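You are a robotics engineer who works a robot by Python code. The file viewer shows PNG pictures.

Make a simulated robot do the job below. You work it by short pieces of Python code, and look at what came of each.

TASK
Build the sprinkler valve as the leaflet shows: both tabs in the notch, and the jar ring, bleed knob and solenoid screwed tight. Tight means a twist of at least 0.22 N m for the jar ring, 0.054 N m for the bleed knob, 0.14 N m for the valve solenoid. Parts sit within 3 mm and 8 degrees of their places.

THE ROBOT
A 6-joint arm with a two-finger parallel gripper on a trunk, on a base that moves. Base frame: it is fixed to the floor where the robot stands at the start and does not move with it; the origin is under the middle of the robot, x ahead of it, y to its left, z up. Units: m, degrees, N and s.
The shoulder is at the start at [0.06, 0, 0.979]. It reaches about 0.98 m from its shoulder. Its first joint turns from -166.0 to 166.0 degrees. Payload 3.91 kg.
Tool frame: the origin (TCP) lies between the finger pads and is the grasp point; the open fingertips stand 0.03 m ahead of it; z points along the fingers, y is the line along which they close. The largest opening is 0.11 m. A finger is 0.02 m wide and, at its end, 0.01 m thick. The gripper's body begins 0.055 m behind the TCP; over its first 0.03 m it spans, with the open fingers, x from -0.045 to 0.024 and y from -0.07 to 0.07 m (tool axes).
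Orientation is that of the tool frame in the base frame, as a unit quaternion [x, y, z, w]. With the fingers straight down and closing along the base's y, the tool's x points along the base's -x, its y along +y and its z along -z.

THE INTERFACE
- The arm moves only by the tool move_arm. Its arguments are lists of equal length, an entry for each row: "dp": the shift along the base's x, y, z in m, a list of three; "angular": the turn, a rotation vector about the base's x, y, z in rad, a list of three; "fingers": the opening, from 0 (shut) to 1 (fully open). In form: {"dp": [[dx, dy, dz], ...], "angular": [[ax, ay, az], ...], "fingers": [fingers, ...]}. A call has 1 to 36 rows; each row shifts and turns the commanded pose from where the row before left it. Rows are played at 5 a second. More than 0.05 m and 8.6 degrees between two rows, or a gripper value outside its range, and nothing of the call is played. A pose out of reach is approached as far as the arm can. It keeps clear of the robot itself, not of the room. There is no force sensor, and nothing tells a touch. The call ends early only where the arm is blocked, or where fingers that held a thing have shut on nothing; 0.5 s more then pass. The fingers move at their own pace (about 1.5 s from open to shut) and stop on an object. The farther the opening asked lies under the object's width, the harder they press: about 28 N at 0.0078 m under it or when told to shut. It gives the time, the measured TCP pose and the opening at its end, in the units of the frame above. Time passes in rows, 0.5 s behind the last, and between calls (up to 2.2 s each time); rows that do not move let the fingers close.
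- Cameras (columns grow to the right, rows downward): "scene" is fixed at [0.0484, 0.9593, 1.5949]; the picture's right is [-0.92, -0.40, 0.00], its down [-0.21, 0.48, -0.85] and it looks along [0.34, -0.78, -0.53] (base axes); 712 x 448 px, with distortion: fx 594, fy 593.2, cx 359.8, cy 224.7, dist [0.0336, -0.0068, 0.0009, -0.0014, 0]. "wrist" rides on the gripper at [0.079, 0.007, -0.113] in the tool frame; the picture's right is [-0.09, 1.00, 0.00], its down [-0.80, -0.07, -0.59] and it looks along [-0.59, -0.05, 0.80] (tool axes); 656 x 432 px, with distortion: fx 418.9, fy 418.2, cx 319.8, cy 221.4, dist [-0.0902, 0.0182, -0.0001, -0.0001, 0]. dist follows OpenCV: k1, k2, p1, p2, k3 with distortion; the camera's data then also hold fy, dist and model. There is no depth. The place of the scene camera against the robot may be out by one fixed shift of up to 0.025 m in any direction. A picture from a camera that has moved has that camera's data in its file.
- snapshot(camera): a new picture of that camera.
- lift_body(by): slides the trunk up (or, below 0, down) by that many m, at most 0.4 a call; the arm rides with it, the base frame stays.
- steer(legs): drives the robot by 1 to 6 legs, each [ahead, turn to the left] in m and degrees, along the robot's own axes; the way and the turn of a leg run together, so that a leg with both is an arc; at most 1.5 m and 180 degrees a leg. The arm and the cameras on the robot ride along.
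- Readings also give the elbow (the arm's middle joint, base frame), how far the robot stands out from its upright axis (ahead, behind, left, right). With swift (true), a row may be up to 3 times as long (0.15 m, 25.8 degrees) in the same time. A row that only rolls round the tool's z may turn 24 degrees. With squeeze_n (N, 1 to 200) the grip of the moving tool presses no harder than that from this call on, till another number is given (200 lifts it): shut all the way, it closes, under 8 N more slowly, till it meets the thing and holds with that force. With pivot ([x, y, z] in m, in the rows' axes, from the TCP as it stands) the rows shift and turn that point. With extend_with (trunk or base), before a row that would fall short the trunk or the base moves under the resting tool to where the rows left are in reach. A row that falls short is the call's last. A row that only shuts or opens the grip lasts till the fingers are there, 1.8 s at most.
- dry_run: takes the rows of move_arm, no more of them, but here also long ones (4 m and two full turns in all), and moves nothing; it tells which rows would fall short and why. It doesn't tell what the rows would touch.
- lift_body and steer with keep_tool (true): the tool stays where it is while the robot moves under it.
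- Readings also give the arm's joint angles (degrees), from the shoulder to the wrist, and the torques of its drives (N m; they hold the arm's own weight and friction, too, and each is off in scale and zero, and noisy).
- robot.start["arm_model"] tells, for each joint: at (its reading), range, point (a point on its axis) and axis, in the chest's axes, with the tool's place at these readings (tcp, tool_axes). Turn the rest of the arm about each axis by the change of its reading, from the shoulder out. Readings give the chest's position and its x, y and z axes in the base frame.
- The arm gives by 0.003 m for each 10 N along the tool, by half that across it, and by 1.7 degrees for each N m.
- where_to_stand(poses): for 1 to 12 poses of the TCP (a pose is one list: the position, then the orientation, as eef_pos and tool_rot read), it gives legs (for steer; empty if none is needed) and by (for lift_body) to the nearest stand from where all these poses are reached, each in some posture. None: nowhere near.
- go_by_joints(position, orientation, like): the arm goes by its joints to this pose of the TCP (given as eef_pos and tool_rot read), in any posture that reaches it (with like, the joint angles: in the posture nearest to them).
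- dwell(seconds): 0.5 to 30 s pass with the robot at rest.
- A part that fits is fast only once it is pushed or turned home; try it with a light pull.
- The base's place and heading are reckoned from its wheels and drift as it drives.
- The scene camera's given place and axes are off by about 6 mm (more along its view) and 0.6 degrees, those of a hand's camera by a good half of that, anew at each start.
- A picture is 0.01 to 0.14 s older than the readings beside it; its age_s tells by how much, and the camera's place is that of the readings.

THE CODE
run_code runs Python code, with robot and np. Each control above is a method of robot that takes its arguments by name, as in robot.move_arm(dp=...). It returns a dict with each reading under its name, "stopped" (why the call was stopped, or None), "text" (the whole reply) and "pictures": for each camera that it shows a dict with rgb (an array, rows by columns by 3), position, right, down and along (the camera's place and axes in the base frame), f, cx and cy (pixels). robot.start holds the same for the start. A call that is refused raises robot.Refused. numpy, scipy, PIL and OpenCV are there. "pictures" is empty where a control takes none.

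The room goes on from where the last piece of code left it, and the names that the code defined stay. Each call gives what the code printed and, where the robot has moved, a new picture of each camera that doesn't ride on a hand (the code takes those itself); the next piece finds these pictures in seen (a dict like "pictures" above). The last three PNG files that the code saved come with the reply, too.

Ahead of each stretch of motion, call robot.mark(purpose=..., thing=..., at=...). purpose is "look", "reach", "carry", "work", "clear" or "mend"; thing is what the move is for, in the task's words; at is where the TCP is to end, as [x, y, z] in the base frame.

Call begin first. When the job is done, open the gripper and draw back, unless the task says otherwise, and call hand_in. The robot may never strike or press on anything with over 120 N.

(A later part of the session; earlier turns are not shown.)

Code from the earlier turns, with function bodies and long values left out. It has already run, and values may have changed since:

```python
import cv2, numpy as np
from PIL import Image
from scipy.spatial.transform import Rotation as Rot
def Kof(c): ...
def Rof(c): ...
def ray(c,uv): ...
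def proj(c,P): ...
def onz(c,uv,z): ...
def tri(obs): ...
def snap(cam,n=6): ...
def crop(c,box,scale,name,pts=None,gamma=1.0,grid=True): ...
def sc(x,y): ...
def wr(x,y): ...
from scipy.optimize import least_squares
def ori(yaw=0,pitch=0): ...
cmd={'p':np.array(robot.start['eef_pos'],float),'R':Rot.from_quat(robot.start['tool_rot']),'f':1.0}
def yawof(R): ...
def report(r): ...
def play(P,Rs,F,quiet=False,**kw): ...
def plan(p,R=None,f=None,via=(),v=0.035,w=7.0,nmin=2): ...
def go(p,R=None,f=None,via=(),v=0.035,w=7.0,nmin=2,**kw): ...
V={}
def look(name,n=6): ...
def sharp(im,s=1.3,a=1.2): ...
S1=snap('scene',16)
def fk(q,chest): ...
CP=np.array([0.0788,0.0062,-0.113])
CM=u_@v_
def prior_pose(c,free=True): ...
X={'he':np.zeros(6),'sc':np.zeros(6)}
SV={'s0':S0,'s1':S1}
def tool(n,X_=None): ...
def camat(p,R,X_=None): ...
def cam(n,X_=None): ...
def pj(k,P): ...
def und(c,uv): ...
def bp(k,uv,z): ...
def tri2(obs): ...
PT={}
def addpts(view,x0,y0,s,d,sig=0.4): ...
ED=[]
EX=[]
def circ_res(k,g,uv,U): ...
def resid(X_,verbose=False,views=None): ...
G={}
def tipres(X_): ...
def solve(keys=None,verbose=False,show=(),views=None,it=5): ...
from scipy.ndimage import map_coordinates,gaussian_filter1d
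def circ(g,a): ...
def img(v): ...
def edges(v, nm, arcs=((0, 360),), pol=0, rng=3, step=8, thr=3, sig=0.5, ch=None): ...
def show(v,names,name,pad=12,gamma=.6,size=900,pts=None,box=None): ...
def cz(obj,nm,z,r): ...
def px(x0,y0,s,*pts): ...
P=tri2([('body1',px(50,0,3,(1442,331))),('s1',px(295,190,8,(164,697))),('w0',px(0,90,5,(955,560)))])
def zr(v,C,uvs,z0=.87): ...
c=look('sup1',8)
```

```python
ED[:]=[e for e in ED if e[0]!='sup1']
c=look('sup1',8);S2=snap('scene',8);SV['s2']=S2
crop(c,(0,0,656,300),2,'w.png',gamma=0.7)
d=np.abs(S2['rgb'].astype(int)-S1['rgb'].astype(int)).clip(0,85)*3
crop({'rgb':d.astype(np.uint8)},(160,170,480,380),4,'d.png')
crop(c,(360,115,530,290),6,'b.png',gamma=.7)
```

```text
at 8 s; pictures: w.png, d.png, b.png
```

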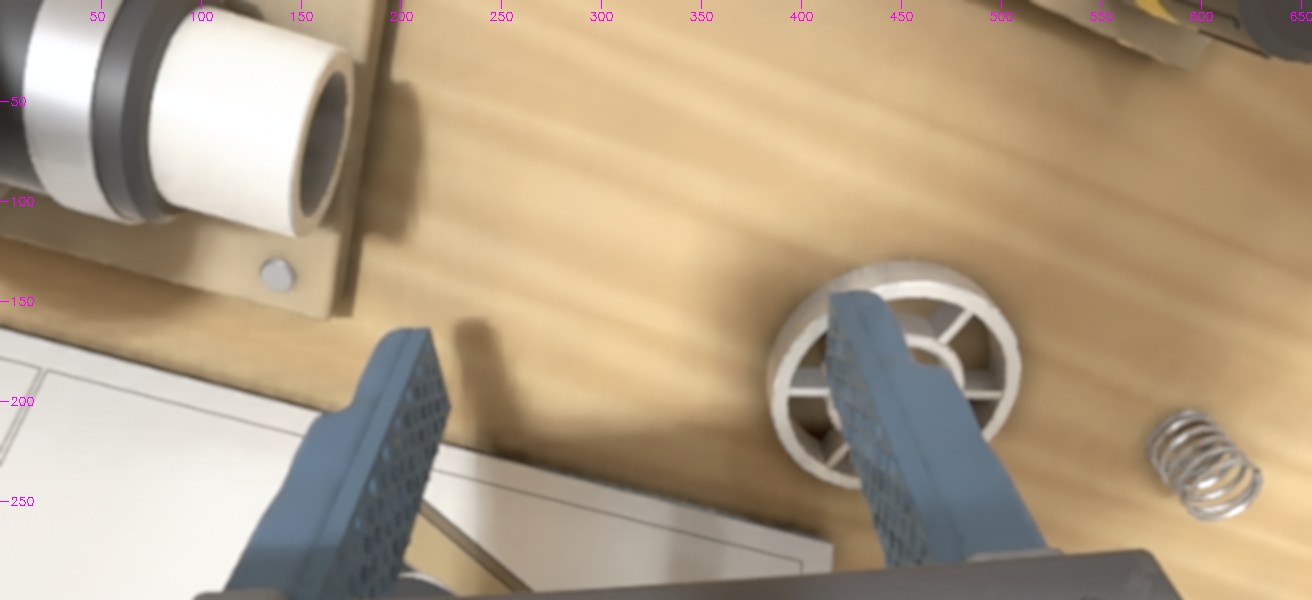

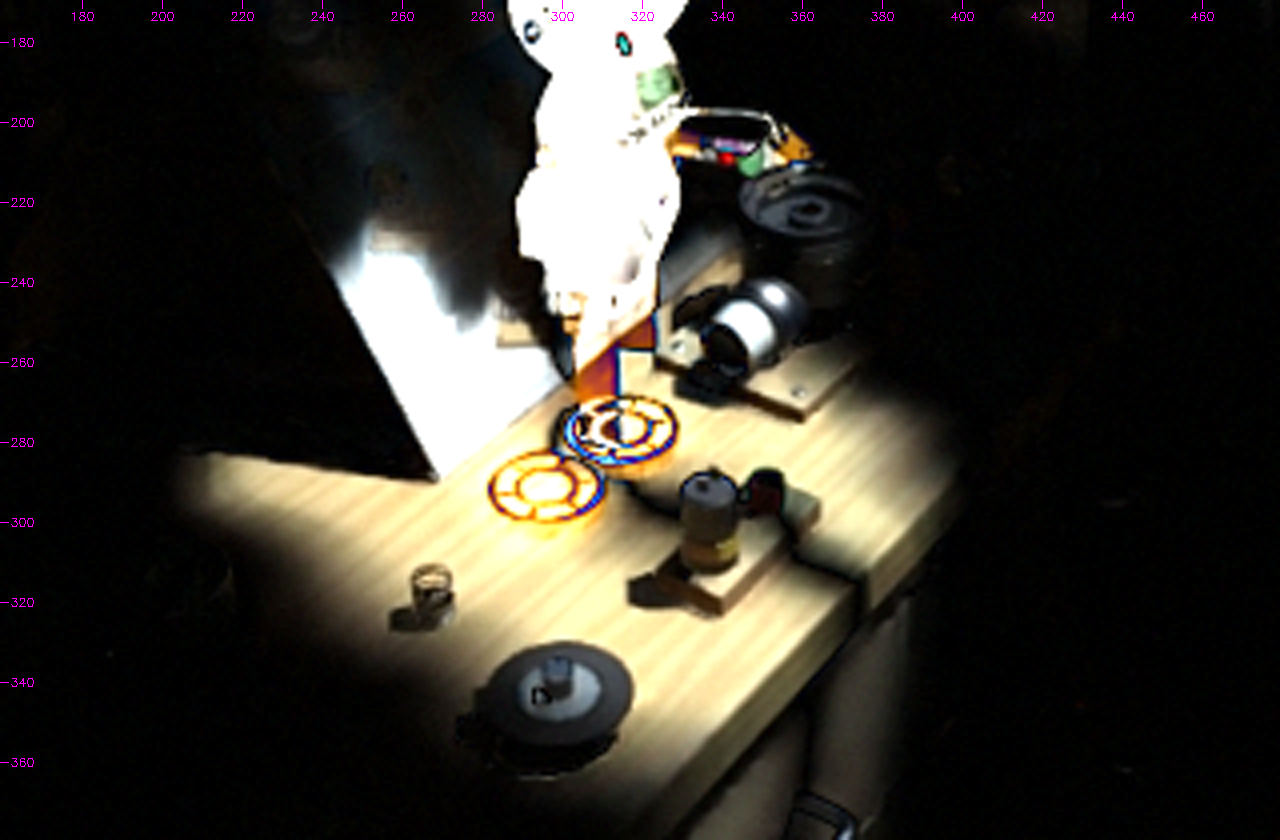

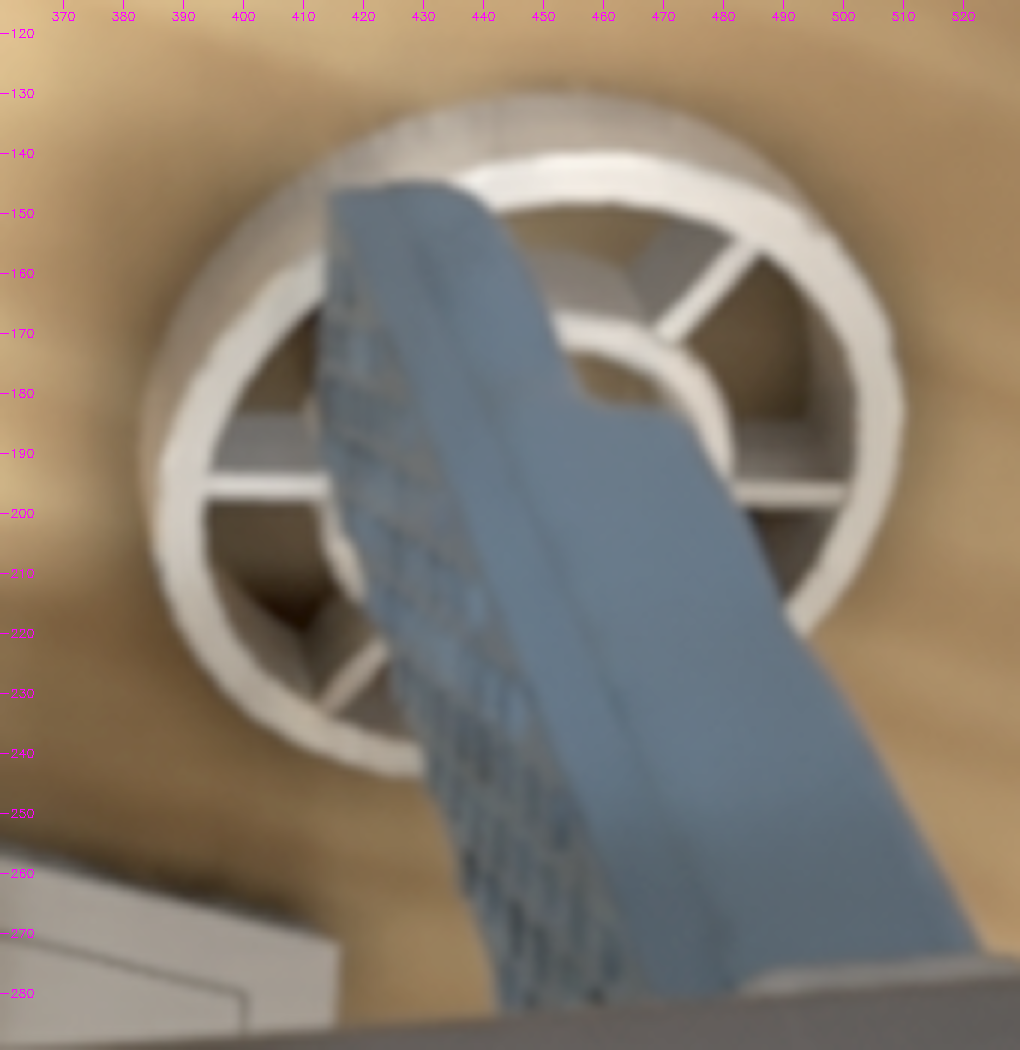

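```python
addpts('sup1',0,0,2,dict(sC=(277.5,273.5)));addpts('sup1',360,115,6,dict(cL=(340,945),fL=(245,994)))
X['sup2']=bp(cam('sup1'),[[448,196]],.840)[:2];print(X['sup2'])
def alias(new,obj,nm): G[new]=lambda X_,v,obj=obj,nm=nm:(np.r_[X_[obj][:2],X_[nm][0]],X_[nm][1])
for s in 'oih': alias('sup2_'+s,'sup2','sup_'+s)
print(edges('sup1','sup2_o',((85,195),(270,360)),pol=-1,rng=4,step=8),edges('sup1','sup2_i',((85,195),(270,360)),pol=1,rng=4,step=8),edges('s2','sup2_i',pol=1,rng=2,step=20))
solve(verbose=True,show=('he','body','sup2','sup_o','sup_i','sup_h','seat_o','rim_i','v_sup1','p_sC','tip'))
show('sup1',['sup2_o','sup2_i',(np.r_[X['sup2'],X['sup_o'][0]-.01],X['sup_o'][1])],'b.png')
```

```text
[0.5708 0.1222]
26 26 9
  edge body1 seat_o 45 mean 0.05 sd 0.30
  edge body1 seat_i 45 mean -0.09 sd 0.14
  edge body1 rim_o 15 mean -0.04 sd 0.44
  edge body1 rim_i 31 mean -0.03 sd 0.22
  edge w0 seat_o 18 mean -0.40 sd 0.27
  edge w0 seat_i 18 mean 0.56 sd 0.19
  edge w0 rim_o 12 mean -0.06 sd 0.23
  edge w0 rim_i 9 mean 0.24 sd 0.07
  edge body1 sup_o 30 mean -0.02 sd 0.29
  edge body1 sup_i 30 mean 0.03 sd 0.17
  edge body1 sup_h 18 mean -0.01 sd 0.31
  edge w0 sup_o 12 mean -0.34 sd 0.13
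  edge w0 sup_i 12 mean 0.31 sd 0.10
  edge s1 sup_i 18 mean 0.27 sd 0.25
  edge s1 seat_i 12 mean 0.48 sd 0.08
  edge sup1 sup2_o 26 mean 0.06 sd 0.26
  edge sup1 sup2_i 26 mean -0.10 sd 0.25
  edge s2 sup2_i 9 mean 0.04 sd 0.86
he [ 4.1   3.14 -0.54 -0.   -0.14  0.14] +- [0.44 0.34 0.9  0.08 0.11 0.1 ]
tip [ 9.24 29.05] +- [0.23 0.9 ]
p_sC [562.15 -22.66 842.03] +- [0.65 0.44 1.18]
body [511.63 -88.46] +- [0.63 0.45]
seat_o [906.74  12.23] +- [1.17 0.06]
rim_i [913.43  35.4 ] +- [1.17 0.14]
sup_o [840.32  29.93] +- [1.14 0.08]
sup_i [840.71  26.18] +- [1.14 0.07]
sup_h [840.06  13.15] +- [1.15 0.09]
sup2 [570.78 121.53] +- [0.6  0.49]
v_sup1 [-0.07 -0.26 -0.22 -0.03 -0.01  0.01] +- [0.38 0.36 0.37 0.07 0.07 0.07]
chi2 200.9 517
b.png origin 370 118 scale 5
at 8 s; pictures: b.png
```

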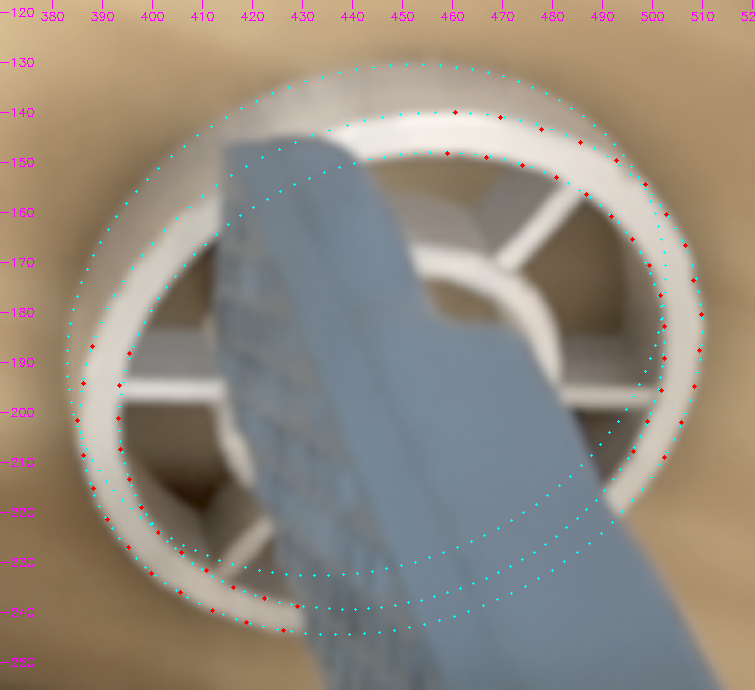

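```python
ED[:]=[e for e in ED if e[0]!='s2']
robot.mark(purpose='reach',thing='support ring',at=[0.5708,0.1215,0.865])
r=go([0.5708,0.1215,0.865],ori(15),via=[[0.5708,0.1215,0.893],[0.5708,0.1215,0.885]],v=0.02)
c=look('sup2',6)
print(edges('sup2','sup2_o',((-20,50),(140,250)),pol=-1,rng=4,step=8),edges('sup2','sup2_i',((-30,60),(120,270)),pol=1,rng=4,step=8),edges('sup2','sup2_h',pol=1,rng=4,step=15))
show('sup2',['sup2_o','sup2_i','sup2_h'],'b.png',pad=50,size=1200)
```

```text
t 9.6 pos [0.5732, 0.1207, 0.865] err mm [ 2.4 -0.8  0. ] yaw 14.70 rerr [ 0.13 -0.1  -0.3 ] w 0.0758 stop None
   q [-13.1, 30.7, 0.0, 104.2, 0.1, 45.0, -1.7] tau [0.15, -20.11, -0.9, -6.6, 0.14, 0.02, 0.15]
18 16 13
b.png origin 190 53 scale 4
at 10 s; pictures: scene, b.png
```

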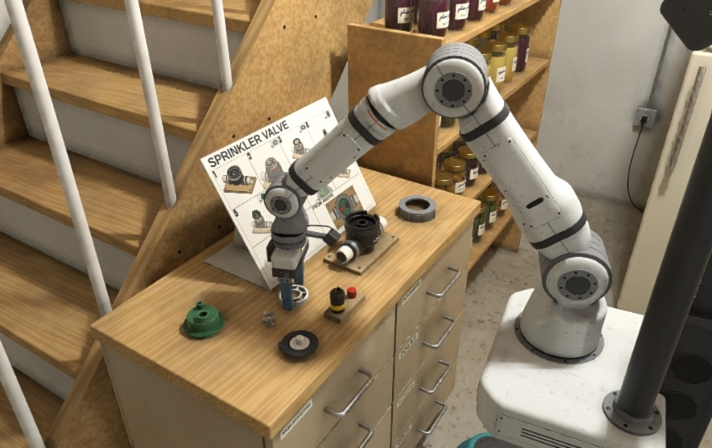

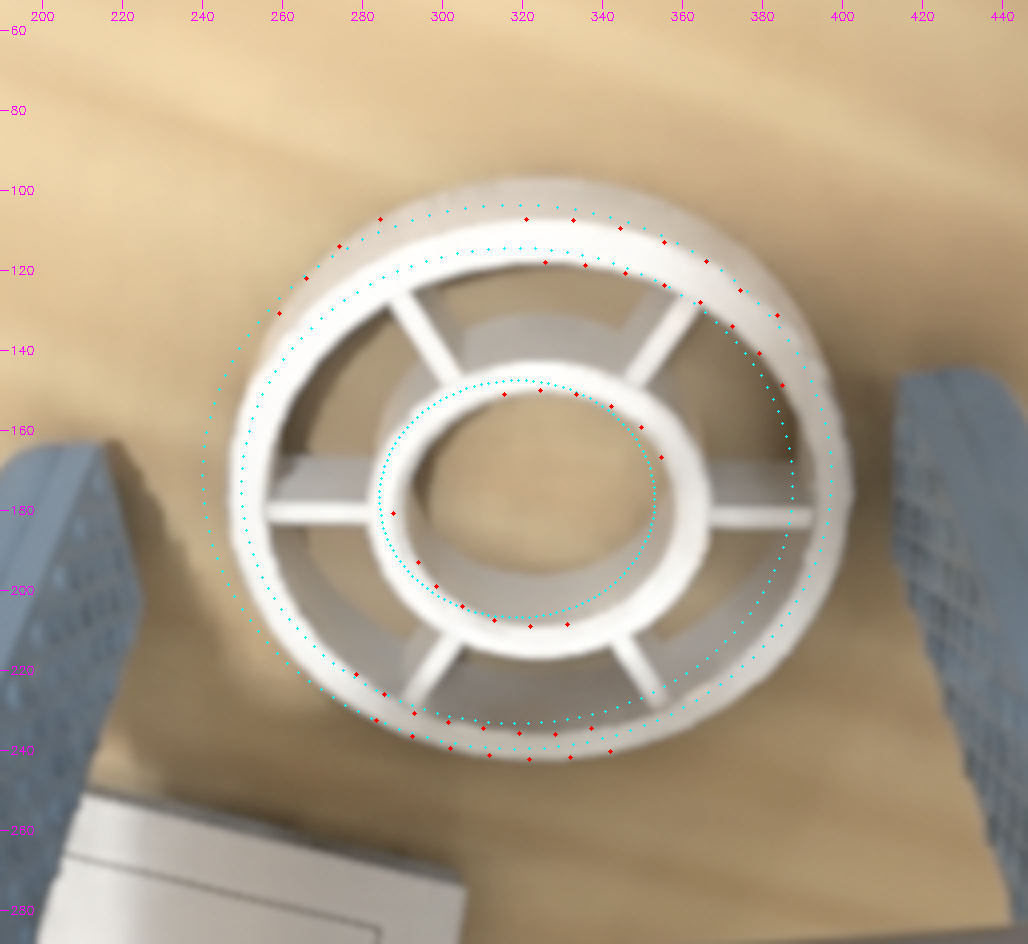

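```python
addpts('sup2',190,53,4,dict(cL=(466,888),fL=(379,929)))
print(pj(cam('sup2'),[X['p_cL'],X['p_fL']]),PT['cL']['sup2'],PT['fL']['sup2'])
def srcs(n):
    c=V[n];p,M=fk(c['q'],c['chest']);Rc=Rot.from_matrix(Rof(c).T@CM);p0=c['cmd']['p'];Ri=c['cmd']['R'].inv();f=lambda R:np.round(np.degrees((R*Ri).as_rotvec()),2);g=lambda x:np.round((x-p0)*1e3,1)
    print(n,'fk',g(p),f(M),'read',g(c['tp']),f(c['tR']),'cam',g(c['position']-M.apply(CP)),f(Rc),'est',g(tool(n)[0]),f(tool(n)[1]))
X['sup3']=bp(cam('sup2'),[[324,181.5]],.8404)[:2]
for s in 'oih': alias('sup3_'+s,'sup3','sup_'+s)
ED[:]=[e for e in ED if e[0]!='sup2']
print(edges('sup2','sup3_o',pol=-1,step=10),edges('sup2','sup3_i',pol=1,step=10),edges('sup2','sup3_h',pol=1,step=15))
solve(show=('he','body','sup2','sup3','sup_o','sup_i','tip'))
for n in V:srcs(n)
```

```text
[[306.1168 273.4917]
 [283.7288 283.4973]] (array([306. , 274.5]), 0.4) (array([284.25, 284.75]), 0.4)
36 36 24
he [ 3.97  3.07 -0.55 -0.04 -0.1   0.16] +- [0.41 0.32 0.9  0.07 0.09 0.1 ]
tip [ 9.23 29.06] +- [0.23 0.9 ]
body [511.75 -88.47] +- [0.62 0.43]
sup_o [840.19  29.91] +- [1.06 0.07]
sup_i [840.6   26.24] +- [1.06 0.07]
sup2 [571.05 121.78] +- [0.53 0.42]
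sup3 [571.44 123.86] +- [0.53 0.38]
chi2 252.4 614
w0 fk [ 0.3 -0.3 -0.6] [ 0.01 -0.12 -0.  ] read [0. 0. 0.] [0. 0. 0.] cam [ 0.3 -1.6 -0.9] [-0.02 -0.08 -0.  ] est [ 0.3 -0.5 -0.1] [-0.01 -0.13 -0.06]
leaf fk [0.1 0.3 0.2] [-0.03  0.04  0.17] read [-0.3  0.2  0.9] [-0.03 -0.02  0.05] cam [ 0.1 -0.4  2. ] [0.03 0.02 0.06] est [-0.3  0.2  0.5] [-0.    0.06  0.12]
body1 fk [ 0.3  0.4 -0.7] [-0.23  0.13 -0.04] read [ 1.4 -1.  -0.1] [-0.23  0.02 -0.06] cam [-0.  -0.6 -0.1] [-0.26  0.05 -0.04] est [ 0.8 -0.1 -0.2] [-0.18  0.02 -0.02]
sup1 fk [-1.  -0.4 -0.6] [ 0.09 -0.1  -0.27] read [-1.3 -1.5 -0.8] [ 0.11  0.01 -0.18] cam [-0.  -0.1  0.1] [ 0.14 -0.02 -0.19] est [-0.7 -0.6 -0.6] [ 0.06 -0.04 -0.16]
sup2 fk [ 1.1 -1.2 -0.3] [ 0.09 -0.09 -0.27] read [ 2.4 -0.8  0. ] [ 0.13 -0.1  -0.3 ] cam [ 1.9 -2.7 -0.9] [ 0.19 -0.05 -0.28] est [ 1.  -1.2 -0.4] [ 0.1  -0.02 -0.21]
at 10 s; pictures: none, as the robot has not moved
```

```python
p=cmd['p']+[0,0.003,0]
r=play([p,p],[cmd['R']]*2,[0.066/0.11,0],squeeze_n=16)
c=look('sup3',4)
assert 0.054<r['width']<0.062
robot.mark(purpose='carry',thing='support ring',at=[0.5117,-0.0885,0.9435])
r=go([0.5117,-0.0885,0.956],ori(15),via=[[0.5708,0.1245,0.93],[0.55,0.05,0.98],[0.5117,-0.0885,0.985]],v=0.035)
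c=look('sup4',8)
crop(V['sup3'],(190,50,450,290),3,'a.png',gamma=.7)
show('sup4',['rim_i','rim_o'],'b.png',pad=40,size=1200)
```

```text
t 11.2 pos [0.572, 0.1225, 0.8651] err mm [ 1.2 -2.   0.1] yaw 15.06 rerr [0.11 0.01 0.06] w 0.0594 stop None
   q [-13.5, 30.8, 0.0, 103.9, 0.1, 45.2, -1.7] tau [0.35, -19.56, -0.89, -6.97, 0.09, 0.07, 0.12]
t 14.0 pos [0.5128, -0.0911, 0.9535] err mm [ 1.1 -2.6 -2.5] yaw 15.06 rerr [0.1  0.13 0.06] w 0.0594 stop None
   q [11.3, 15.8, 0.0, 111.7, 0.1, 52.6, -26.4] tau [-0.05, -15.91, -0.83, -7.61, 0.04, 0.03, 0.17]
b.png origin 181 23 scale 4
at 14 s; pictures: scene, a.png, b.png
```

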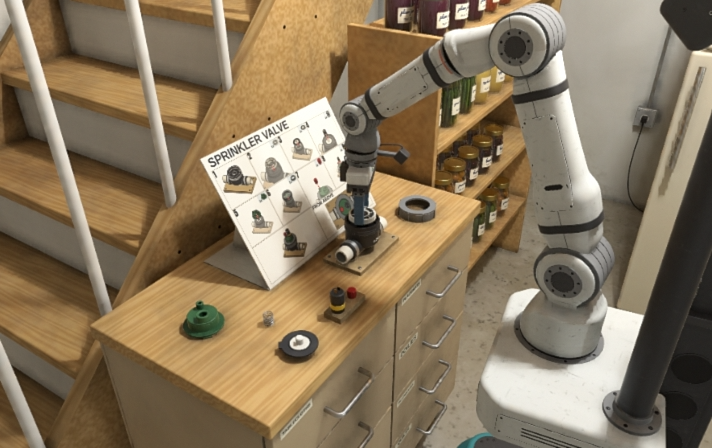

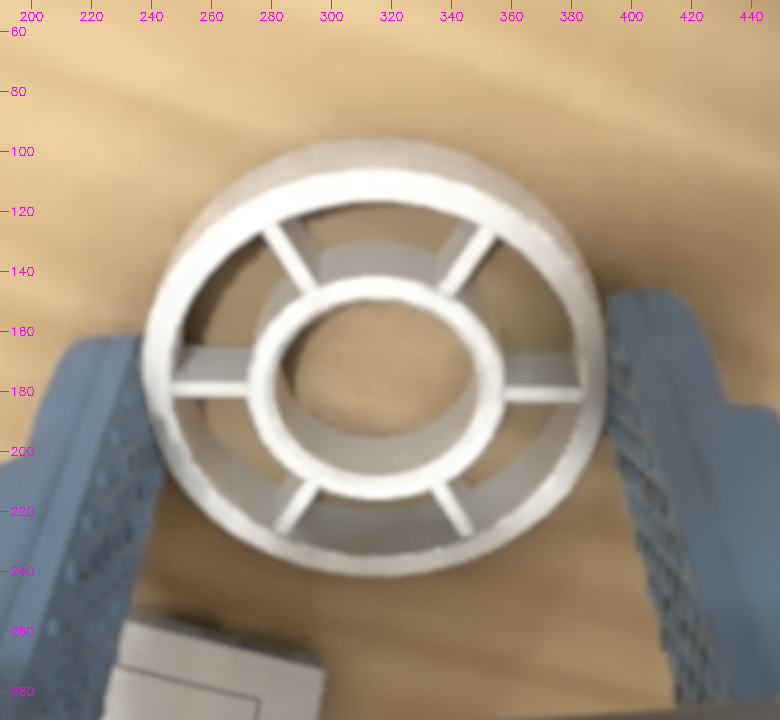

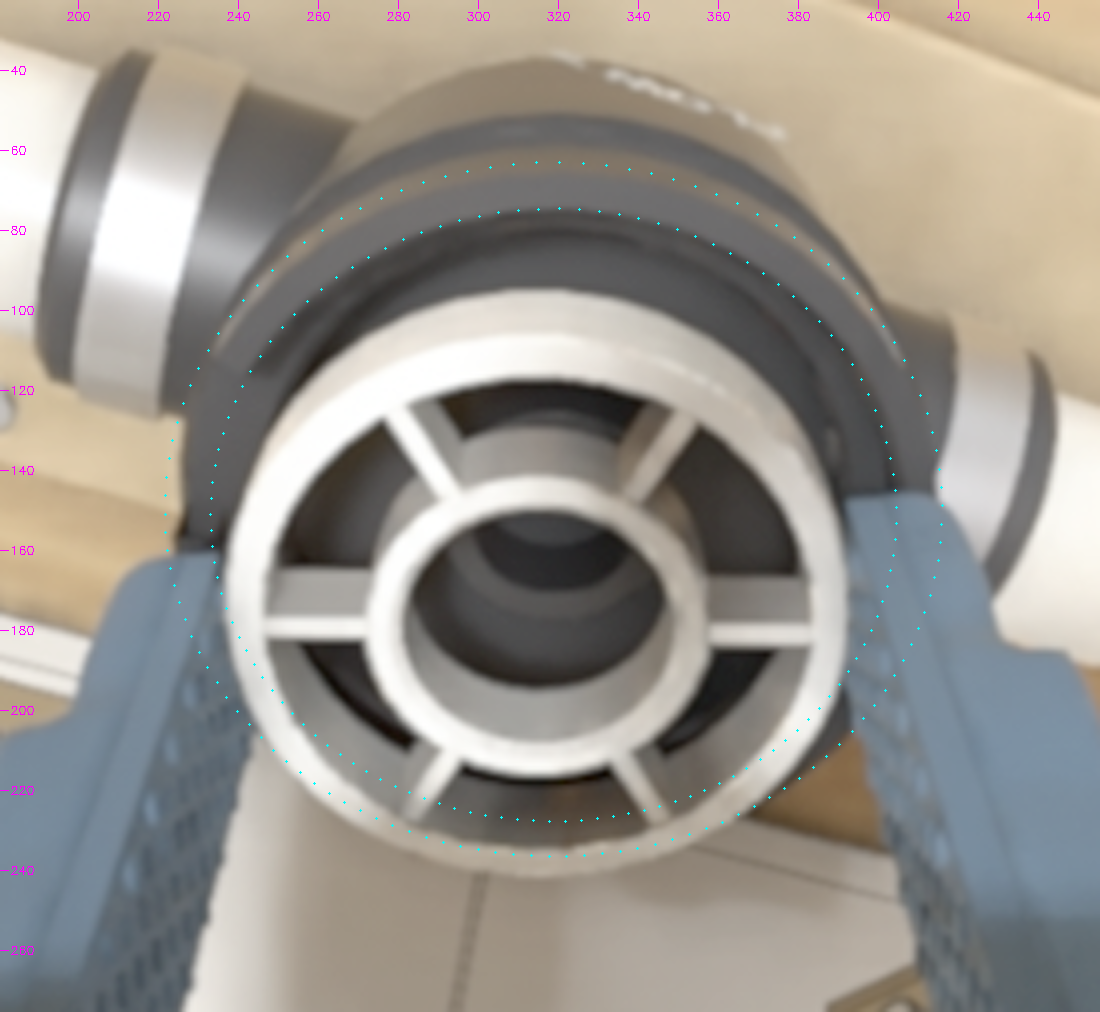

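```python
def prior_pose(c,free=False):
    p,M=fk(c['q'],c['chest']);Rc=Rot.from_matrix(Rof(c).T@CM)
    R=Rot.concatenate([M,c['tR'],Rc]).mean()
    return np.mean([p,p,c['tp'],c['position']-R.apply(CP)],0),R
for c in V.values(): c.pop('pp',None)
def held(nm,obj,dz,rf):
    def g(X_,v):
        p,R=tool(v,X_);return p+R.apply(X_[obj][:3]+[0,0,dz]),(rf(X_) if callable(rf) else rf),-R.apply([0,0,1.])
    G[nm]=g
X['hsup']=np.array([0,0,.0245])
for s in 'oih': held('hsup_'+s,'hsup',0,lambda X_,s=s:X_['sup_'+s][1])
EX.append(lambda X_:[X_['hsup'][1]/2e-4,(X_['rim_o'][0]-X_['rim_i'][0])/1e-4,(X_['seat_o'][0]-X_['seat_i'][0])/1e-4])
print(edges('sup4','hsup_o',((-60,70),),pol=-1,step=10),edges('sup4','hsup_i',pol=1,step=10),edges('sup4','hsup_h',pol=1,step=15))
print(edges('sup4','rim_i',((140,250),),pol=1,step=5,thr=.7),edges('sup4','seat_o',((-30,60),),pol=-1,step=10,thr=.7),edges('sup4','seat_i',((-30,60),),pol=1,step=10,thr=.7))
solve(show=('he','body','hsup','sup_o','rim_i','rim_o','seat_o','tip'))
for n in ('sup3','sup4'):srcs(n)
print(G['hsup_o'](X,'sup4'))
show('sup4',['rim_i','rim_o','hsup_o','hsup_i','hsup_h','seat_o','seat_i'],'b.png',size=1200)
crop(V['sup4'],(0,0,656,300),3,'w.png',pj(cam('sup4'),[X[k] for k in X if k.startswith('p_')]))
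```

```text
13 36 24
22 9 9
he [ 3.95  3.12 -0.65 -0.04 -0.09  0.17] +- [0.4  0.27 0.89 0.07 0.09 0.09]
tip [ 9.23 28.99] +- [0.23 0.9 ]
body [511.67 -88.49] +- [0.51 0.31]
seat_o [906.73  12.19] +- [1.05 0.05]
rim_o [913.48  40.43] +- [1.06 0.18]
rim_i [913.46  35.38] +- [1.05 0.12]
sup_o [840.21  29.9 ] +- [1.02 0.07]
hsup [ 0.22 -0.04 24.4 ] +- [0.38 0.14 0.98]
chi2 361.7 736
sup3 fk [ 1.6 -0.3  0.3] [ 0.1  -0.09  0.13] read [ 1.2 -2.   0.1] [0.11 0.01 0.06] cam [ 2.4 -1.9  0.1] [0.16 0.03 0.09] est [ 1.7 -1.1  0.2] [ 0.12 -0.01  0.09]
sup4 fk [ 0.8 -0.8 -2.2] [0.1  0.07 0.04] read [ 1.1 -2.6 -2.5] [0.1  0.13 0.06] cam [ 1.7 -2.3 -3.3] [0.12 0.08 0.11] est [ 1.1 -1.5 -2.4] [0.12 0.06 0.07]
(array([ 0.5126, -0.0901,  0.9291]), np.float64(0.02989883347537341), array([ 0.0011, -0.002 ,  1.    ]))
b.png origin 209 48 scale 5
at 14 s; pictures: b.png, w.png
```

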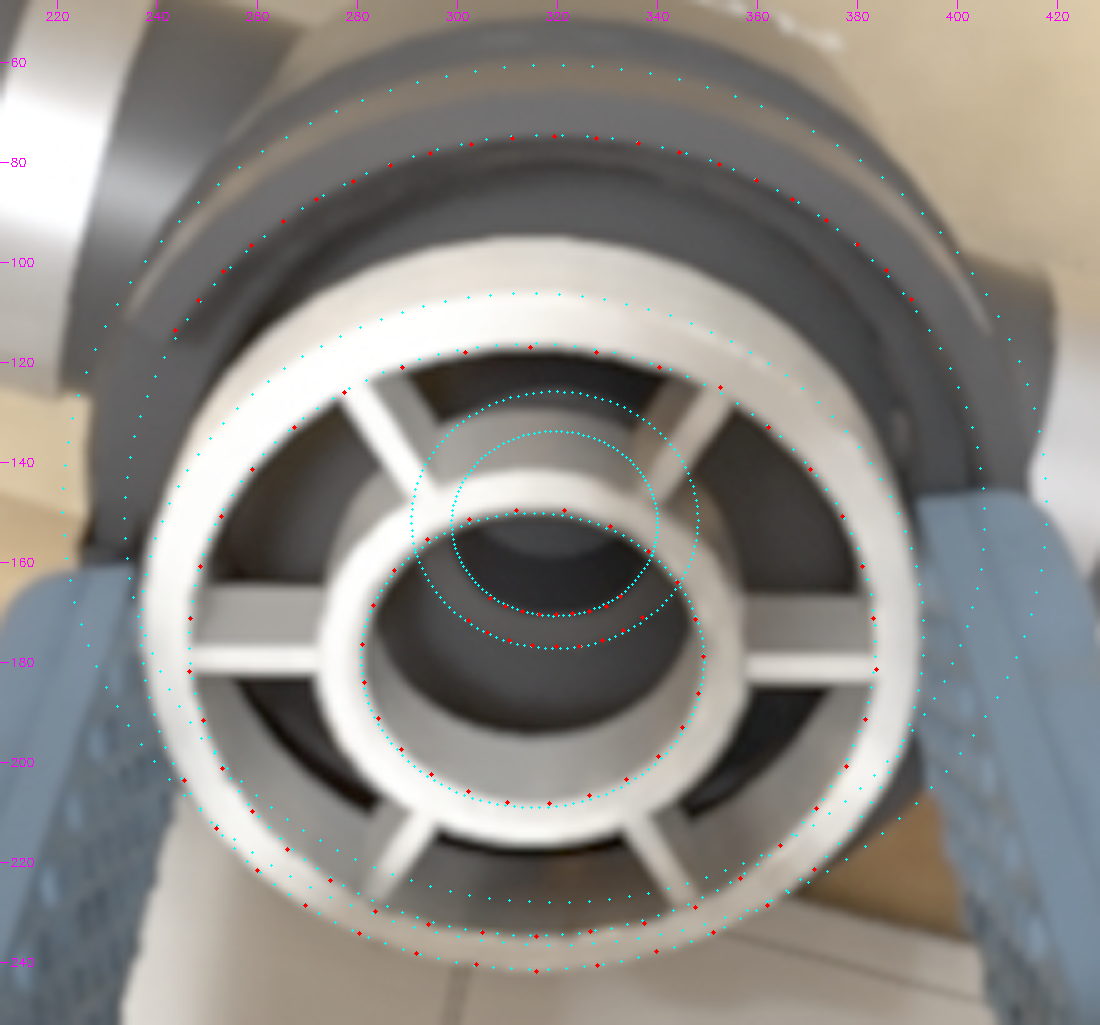

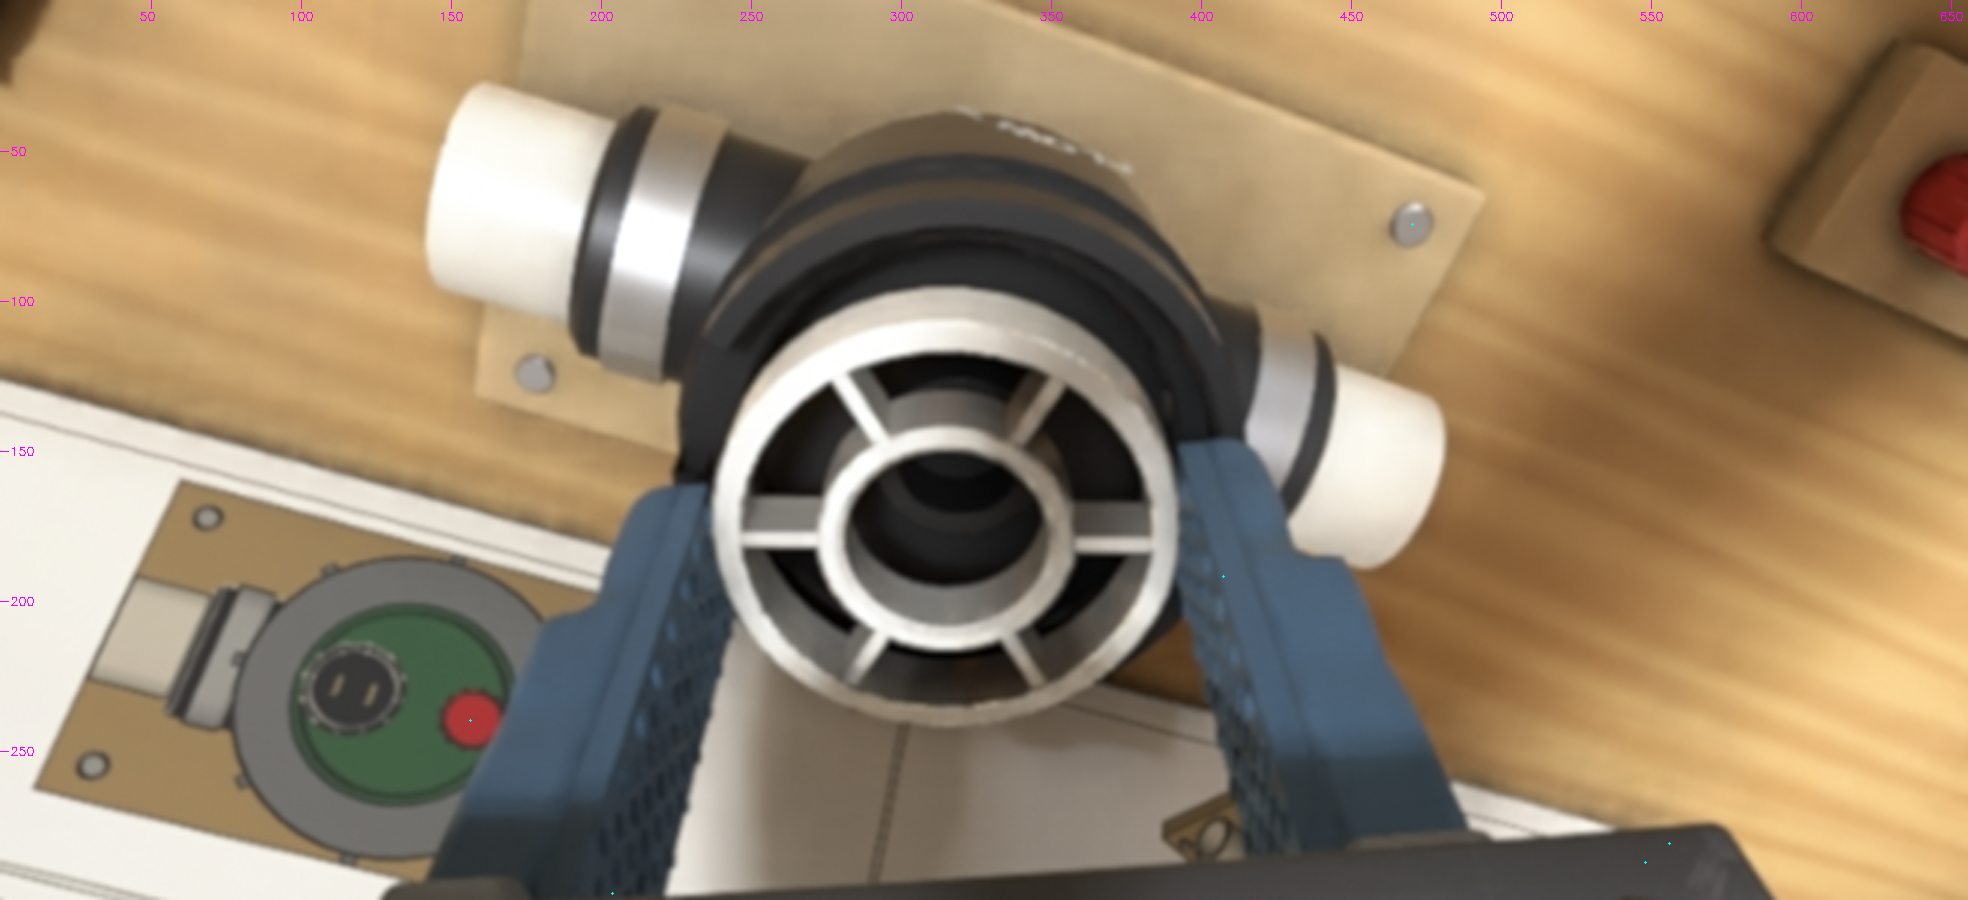

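```python
addpts('sup4',0,0,3,dict(sA=(1412,224),sD=(535,373),red=(471,719),l3=(207,517),l4=(93,766)))
addpts('body1',50,0,3,dict(sD=(459,486)));addpts('leaf',100,0,3,dict(l4=(269,177)))
EX[-1]=lambda X_:[X_['hsup'][1]/2e-4,(X_['seat_o'][0]-X_['seat_i'][0])/1e-4]
X['rim_o']=np.array([.9146,.0393])
print(edges('sup4','rim_o',((140,245),),pol=1,step=6,thr=.7,rng=4,ch=[1,0,-1]))
solve(show=('he','body','hsup','rim_i','rim_o'))
d=X['body']-G['hsup_o'](X,'sup4')[0][:2];print(d)
def sync(n): cmd['p']=tool(n)[0].copy()
r=go(cmd['p']+np.r_[d,-0.0085],v=0.004)
c=look('sup5',8)
print(edges('sup5','rim_i',((140,250),),pol=1,step=5,thr=.7),edges('sup5','seat_i',((-30,60),),pol=1,step=10,thr=.7),edges('sup5','hsup_i',pol=1,step=10))
solve(['v_sup5'],views=['sup5'],verbose=True);srcs('sup5');print(G['hsup_o'](X,'sup5'))
show('sup5',['rim_i','rim_o','hsup_i','seat_o','seat_i'],'b.png',size=1200,box=(120,30,520,260),pts=[X['p_sA'],X['p_sD'],X['p_red']])
```

```text
17
he [ 3.95  3.15 -0.76 -0.03 -0.08  0.17] +- [0.4  0.26 0.89 0.07 0.08 0.09]
body [511.68 -88.46] +- [0.51 0.31]
rim_o [915.42  39.14] +- [1.03 0.13]
rim_i [913.52  35.38] +- [1.03 0.11]
hsup [ 0.26 -0.03 24.25] +- [0.38 0.14 0.98]
chi2 375.9 764
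[-0.0009  0.0016]
t 14.9 pos [0.511, -0.0901, 0.9458] err mm [ 0.2 -3.2 -1.7] yaw 15.06 rerr [0.   0.   0.06] w 0.0594 stop None
   q [11.2, 16.2, 0.0, 112.5, 0.0, 51.4, -26.3] tau [0.15, -15.54, -0.9, -7.4, 0.17, 0.01, 0.06]
22 9 36
  edge sup5 rim_i 22 mean 0.04 sd 0.73
  edge sup5 seat_i 9 mean 0.32 sd 0.37
  edge sup5 hsup_i 36 mean -0.13 sd 0.51
chi2 118.6 134
sup5 fk [ 0.2 -1.5 -1.2] [0.02 0.09 0.1 ] read [ 0.2 -3.2 -1.7] [0.   0.   0.06] cam [-0.  -3.4 -0.5] [ 0.06  0.1  -0.02] est [ 0.  -2.6 -0.7] [0.05 0.02 0.04]
(array([ 0.5106, -0.0896,  0.9226]), np.float64(0.02988597976320323), array([ 0.0003, -0.0009,  1.    ]))
b.png origin 120 30 scale 3
at 15 s; pictures: scene, b.png
```

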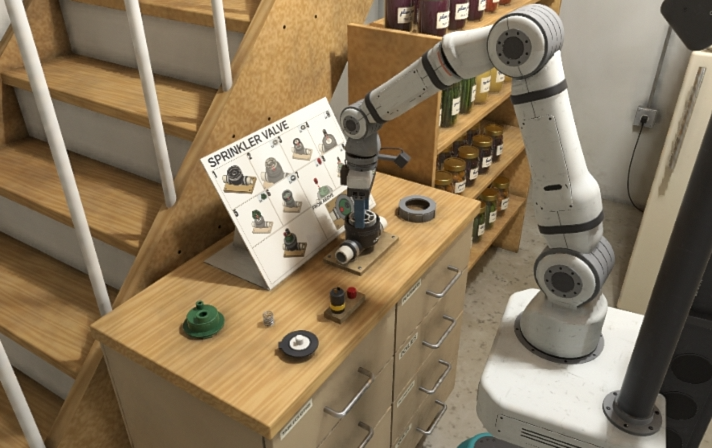

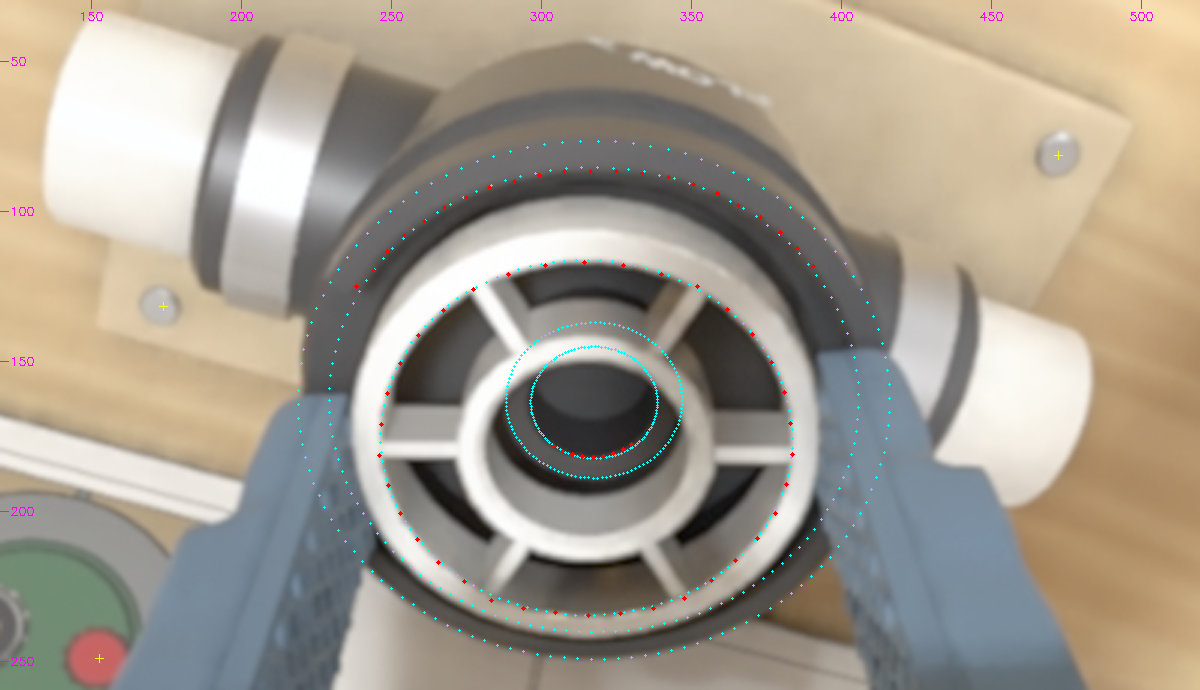

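```python
def leafn():
    P=np.array([X['p_'+n] for n in ('red','cL','cR','fL','ls','k7','k7i','g1','g2')]);return np.linalg.svd(P-P.mean(0))[2][2]
REF={'sA':('sup4','z',.0075),'sB':('body1','z',.0075),'sC':('sup1','z',.0075),'sD':('sup4','z',.0075),'red':('body1','l',.011),'l3':('sup4','l',.008),'l4':('sup4','l',.008),'ls':('body1','l',.005),'fL':('sup1','l',.006)}
def track(v,names=None,rng=6):
    k=cam(v);im=img(v).astype(np.float32);got=[]
    for n,(rv,pl,rad) in REF.items():
        if 'p_'+n not in X or v==rv or (names and n not in names): continue
        C=X['p_'+n];nr=np.array([0,0,1.]) if pl=='z' else leafn()
        Y=k['M']@(C-k['o'])
        if Y[2]<.05 or abs(Y[0]/Y[2])>.9 or abs(Y[1]/Y[2])>.6:continue
        u=pj(k,C)[0];h=int(rad*419/np.linalg.norm(Y))
        if not(h+1<u[0]<654-h and h+1<u[1]<300-h):continue
        gx,gy=np.meshgrid(np.arange(-h,h+1),np.arange(-h,h+1));m=gx**2+gy**2<=h*h;uv=np.c_[gx[m],gy[m]]+u
        d=und(k['c'],uv)@k['M'];P=k['o']+d*(((C-k['o'])@nr)/(d@nr))[:,None];ur=pj(cam(rv),P)
        def sm(I,q):
            a=np.array([map_coordinates(I[:,:,c],q.T[::-1],order=1,mode='nearest') for c in range(3)]);a-=a.mean(1,keepdims=True);return a.ravel()/(np.linalg.norm(a)+1e-6)
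        T=sm(img(rv).astype(np.float32),ur);b=np.zeros(2)
        for st,m_ in((1.5,int(rng/1.5)),(.5,2),(.15,2),(.05,2)):
            cs=[b+st*np.array([i,j]) for i in range(-m_,m_+1) for j in range(-m_,m_+1)];sc_=[T@sm(im,uv+c) for c in cs];b=cs[int(np.argmax(sc_))]
        if max(sc_)>.8: PT[n][v]=(u+b,.3);got.append((n,b.round(1).tolist(),round(float(max(sc_)),2)))
    print('track',v,got)
for v in ('body1','sup1','sup4','sup5'): track(v)
solve(show=('he','body','hsup','rim_i','rim_o','seat_i','p_sA','p_sB','p_sC','p_sD'));resid(X,True,['sup4','sup5'])
srcs('sup4');srcs('sup5');print(G['hsup_o'](X,'sup5'))
```

```text
track body1 [('sA', [0.4, 0.0], 0.85), ('sC', [0.0, -0.8], 0.86), ('sD', [-0.4, 0.5], 0.9)]
track sup1 []
track sup4 [('red', [-0.3, -0.5], 0.92)]
track sup5 [('sA', [0.2, -0.7], 0.98), ('sD', [-1.2, -0.4], 0.98), ('red', [-1.6, -0.4], 0.93), ('l4', [-2.0, 0.4], 1.0)]
he [ 4.21  3.18 -0.94 -0.04 -0.18  0.2 ] +- [0.39 0.26 0.9  0.06 0.08 0.09]
p_sA [483.32 -10.4  842.54] +- [0.42 0.31 1.05]
p_sB [ 461.23 -154.36  842.55] +- [0.51 0.48 1.07]
p_sC [561.77 -22.57 842.52] +- [0.51 0.32 1.06]
body [511.54 -88.35] +- [0.47 0.27]
seat_i [907.67   8.73] +- [1.02 0.04]
rim_o [916.07  39.08] +- [1.02 0.12]
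rim_i [914.25  35.31] +- [1.02 0.11]
hsup [ 0.29 -0.04 23.8 ] +- [0.37 0.14 0.98]
p_sD [ 539.42 -166.54  843.12] +- [1.03 0.74 2.12]
chi2 479.3 845
  edge sup4 hsup_o 13 mean 0.06 sd 0.22
  edge sup4 hsup_i 36 mean -0.10 sd 0.45
  edge sup4 hsup_h 24 mean 0.18 sd 0.72
  edge sup4 rim_i 22 mean -0.14 sd 0.37
  edge sup4 seat_o 9 mean 0.17 sd 0.18
  edge sup4 seat_i 9 mean -0.36 sd 0.25
  edge sup4 rim_o 17 mean 0.05 sd 0.28
  edge sup5 rim_i 22 mean 0.13 sd 0.68
  edge sup5 seat_i 9 mean 0.31 sd 0.32
  edge sup5 hsup_i 36 mean -0.11 sd 0.44
sup4 fk [ 0.8 -0.8 -2.2] [0.1  0.07 0.04] read [ 1.1 -2.6 -2.5] [0.1  0.13 0.06] cam [ 1.7 -2.3 -3.3] [0.12 0.08 0.11] est [ 1.1 -1.4 -2.1] [0.05 0.07 0.05]
sup5 fk [ 0.2 -1.5 -1.2] [0.02 0.09 0.1 ] read [ 0.2 -3.2 -1.7] [0.   0.   0.06] cam [-0.  -3.4 -0.5] [ 0.06  0.1  -0.02] est [ 0.3 -2.4 -1.2] [ 0.15 -0.06  0.1 ]
(array([ 0.5109, -0.0894,  0.9225]), np.float64(0.0298720422000966), array([-0.001 , -0.0026,  1.    ]))
at 15 s; pictures: none, as the robot has not moved
```

```python
def loc(name,n=6,pr=True):
    c=look(name,n);track(name);solve(['v_'+name],views=[name]) if any(name in o for o in PT.values()) else None
    if pr: srcs(name);print('tool',tool(name)[0],'yaw %.2f'%yawof(tool(name)[1]))
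    return c
r=go(cmd['p']+[0.0005,0.0011,-0.001],nmin=1)
c=loc('sup6');print(G['hsup_o'](X,'sup6'),X['body'])
show('sup6',['rim_i','rim_o','hsup_i','seat_o','seat_i'],'b.png',size=1000)
```

```text
t 15.4 pos [0.5113, -0.0877, 0.946] err mm [-0.  -1.9 -0.5] yaw 15.06 rerr [0.11 0.01 0.06] w 0.0594 stop None
   q [11.0, 16.2, 0.0, 112.5, 0.0, 51.3, -26.1] tau [-0.34, -14.55, -0.81, -7.7, 0.17, 0.03, 0.11]
track sup6 [('sA', [1.2, -0.4], 0.98), ('sD', [0.8, -0.6], 0.96), ('red', [0.7, -0.2], 0.98), ('l4', [0.4, 0.0], 1.0)]
chi2 30.3 81
sup6 fk [ 0.3 -1.1 -0.3] [-0.   -0.01  0.1 ] read [-0.  -1.9 -0.5] [0.11 0.01 0.06] cam [ 1.3 -1.6  0.3] [0.05 0.15 0.01] est [ 0.8 -1.9 -0.3] [0.06 0.04 0.05]
tool [ 0.5121 -0.0877  0.9462] yaw 15.05
(array([ 0.5118, -0.0878,  0.9224]), np.float64(0.0298720422000966), array([ 0.0008, -0.001 ,  1.    ])) [ 0.5115 -0.0884]
b.png origin 202 60 scale 4
at 15 s; pictures: scene, b.png
```

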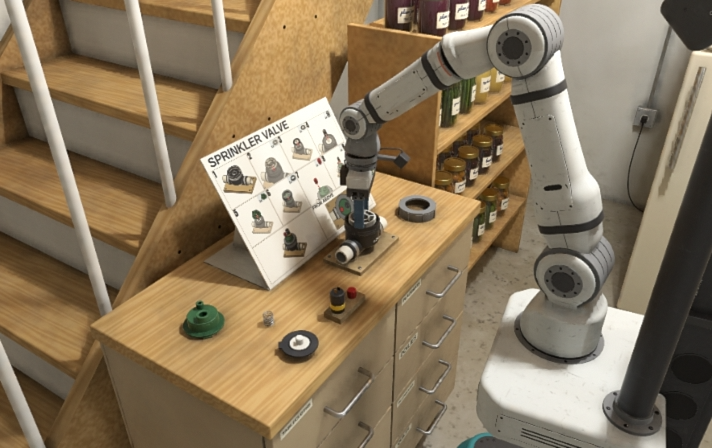

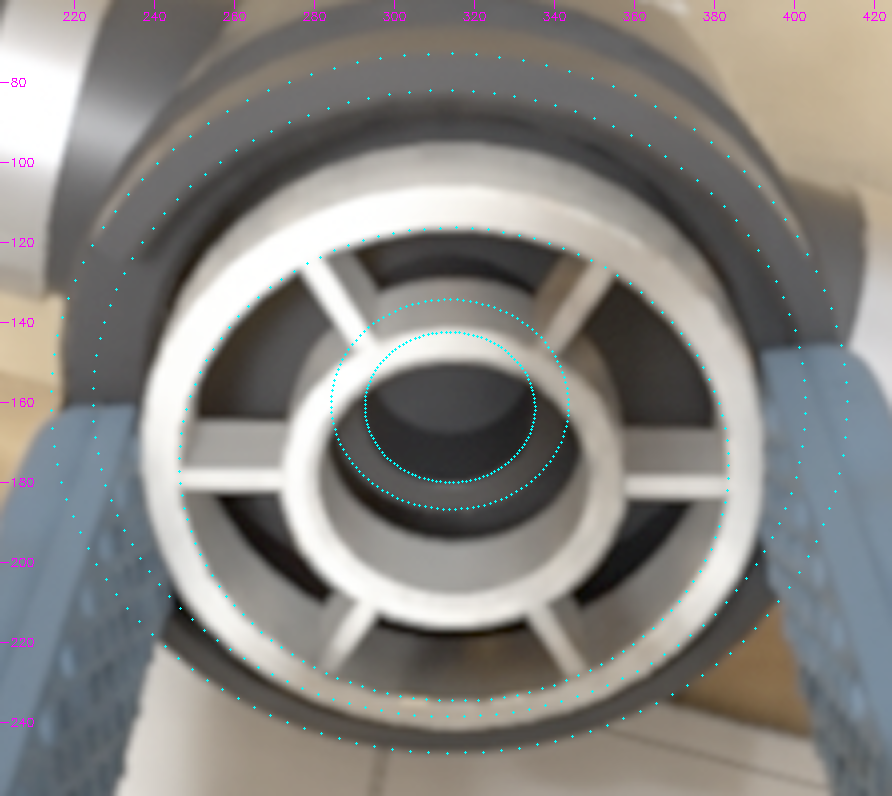

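```python
robot.mark(purpose='clear',thing='support ring',at=[0.5115,-0.088,0.975])
p=cmd['p'].copy()
r=play([p,p,p,p+[0,0,.008],p+[0,0,.022],p+[0,0,.03]],[cmd['R']]*6,[0.072/0.11]*6)
c=loc('sup7',8)
X['sup4']=np.r_[X['body'],.906]
for s in 'oih': G['sup4_'+s]=lambda X_,v,s=s:(X_['sup4'],X_['sup_'+s][1])
show('sup7',['rim_i','rim_o','sup4_i','sup4_o','seat_i'],'b.png',size=1200)
```

```text
t 17.4 pos [0.5106, -0.0862, 0.9755] err mm [-0.7 -0.4 -1. ] yaw 15.06 rerr [0.11 0.01 0.06] w 0.0721 stop None
   q [10.9, 13.8, 0.0, 110.5, 0.0, 55.6, -26.0] tau [0.71, -14.07, -0.95, -7.97, 0.09, 0.18, 0.09]
track sup7 [('sA', [1.0, -0.2], 0.97), ('sD', [0.8, 0.0], 0.97), ('l4', [1.2, -0.6], 0.99), ('fL', [1.8, 4.1], 0.91)]
chi2 159.6 87
sup7 fk [-0.4 -0.2  0.1] [-0.02 -0.11  0.1 ] read [-0.7 -0.4 -1. ] [0.11 0.01 0.06] cam [-0.  -1.5 -0.8] [ 0.09 -0.02  0.08] est [-0.2 -0.4 -0.6] [-0.24 -0.    0.04]
tool [ 0.5111 -0.0862  0.9759] yaw 15.04
b.png origin 213 40 scale 6
at 17 s; pictures: scene, b.png
```

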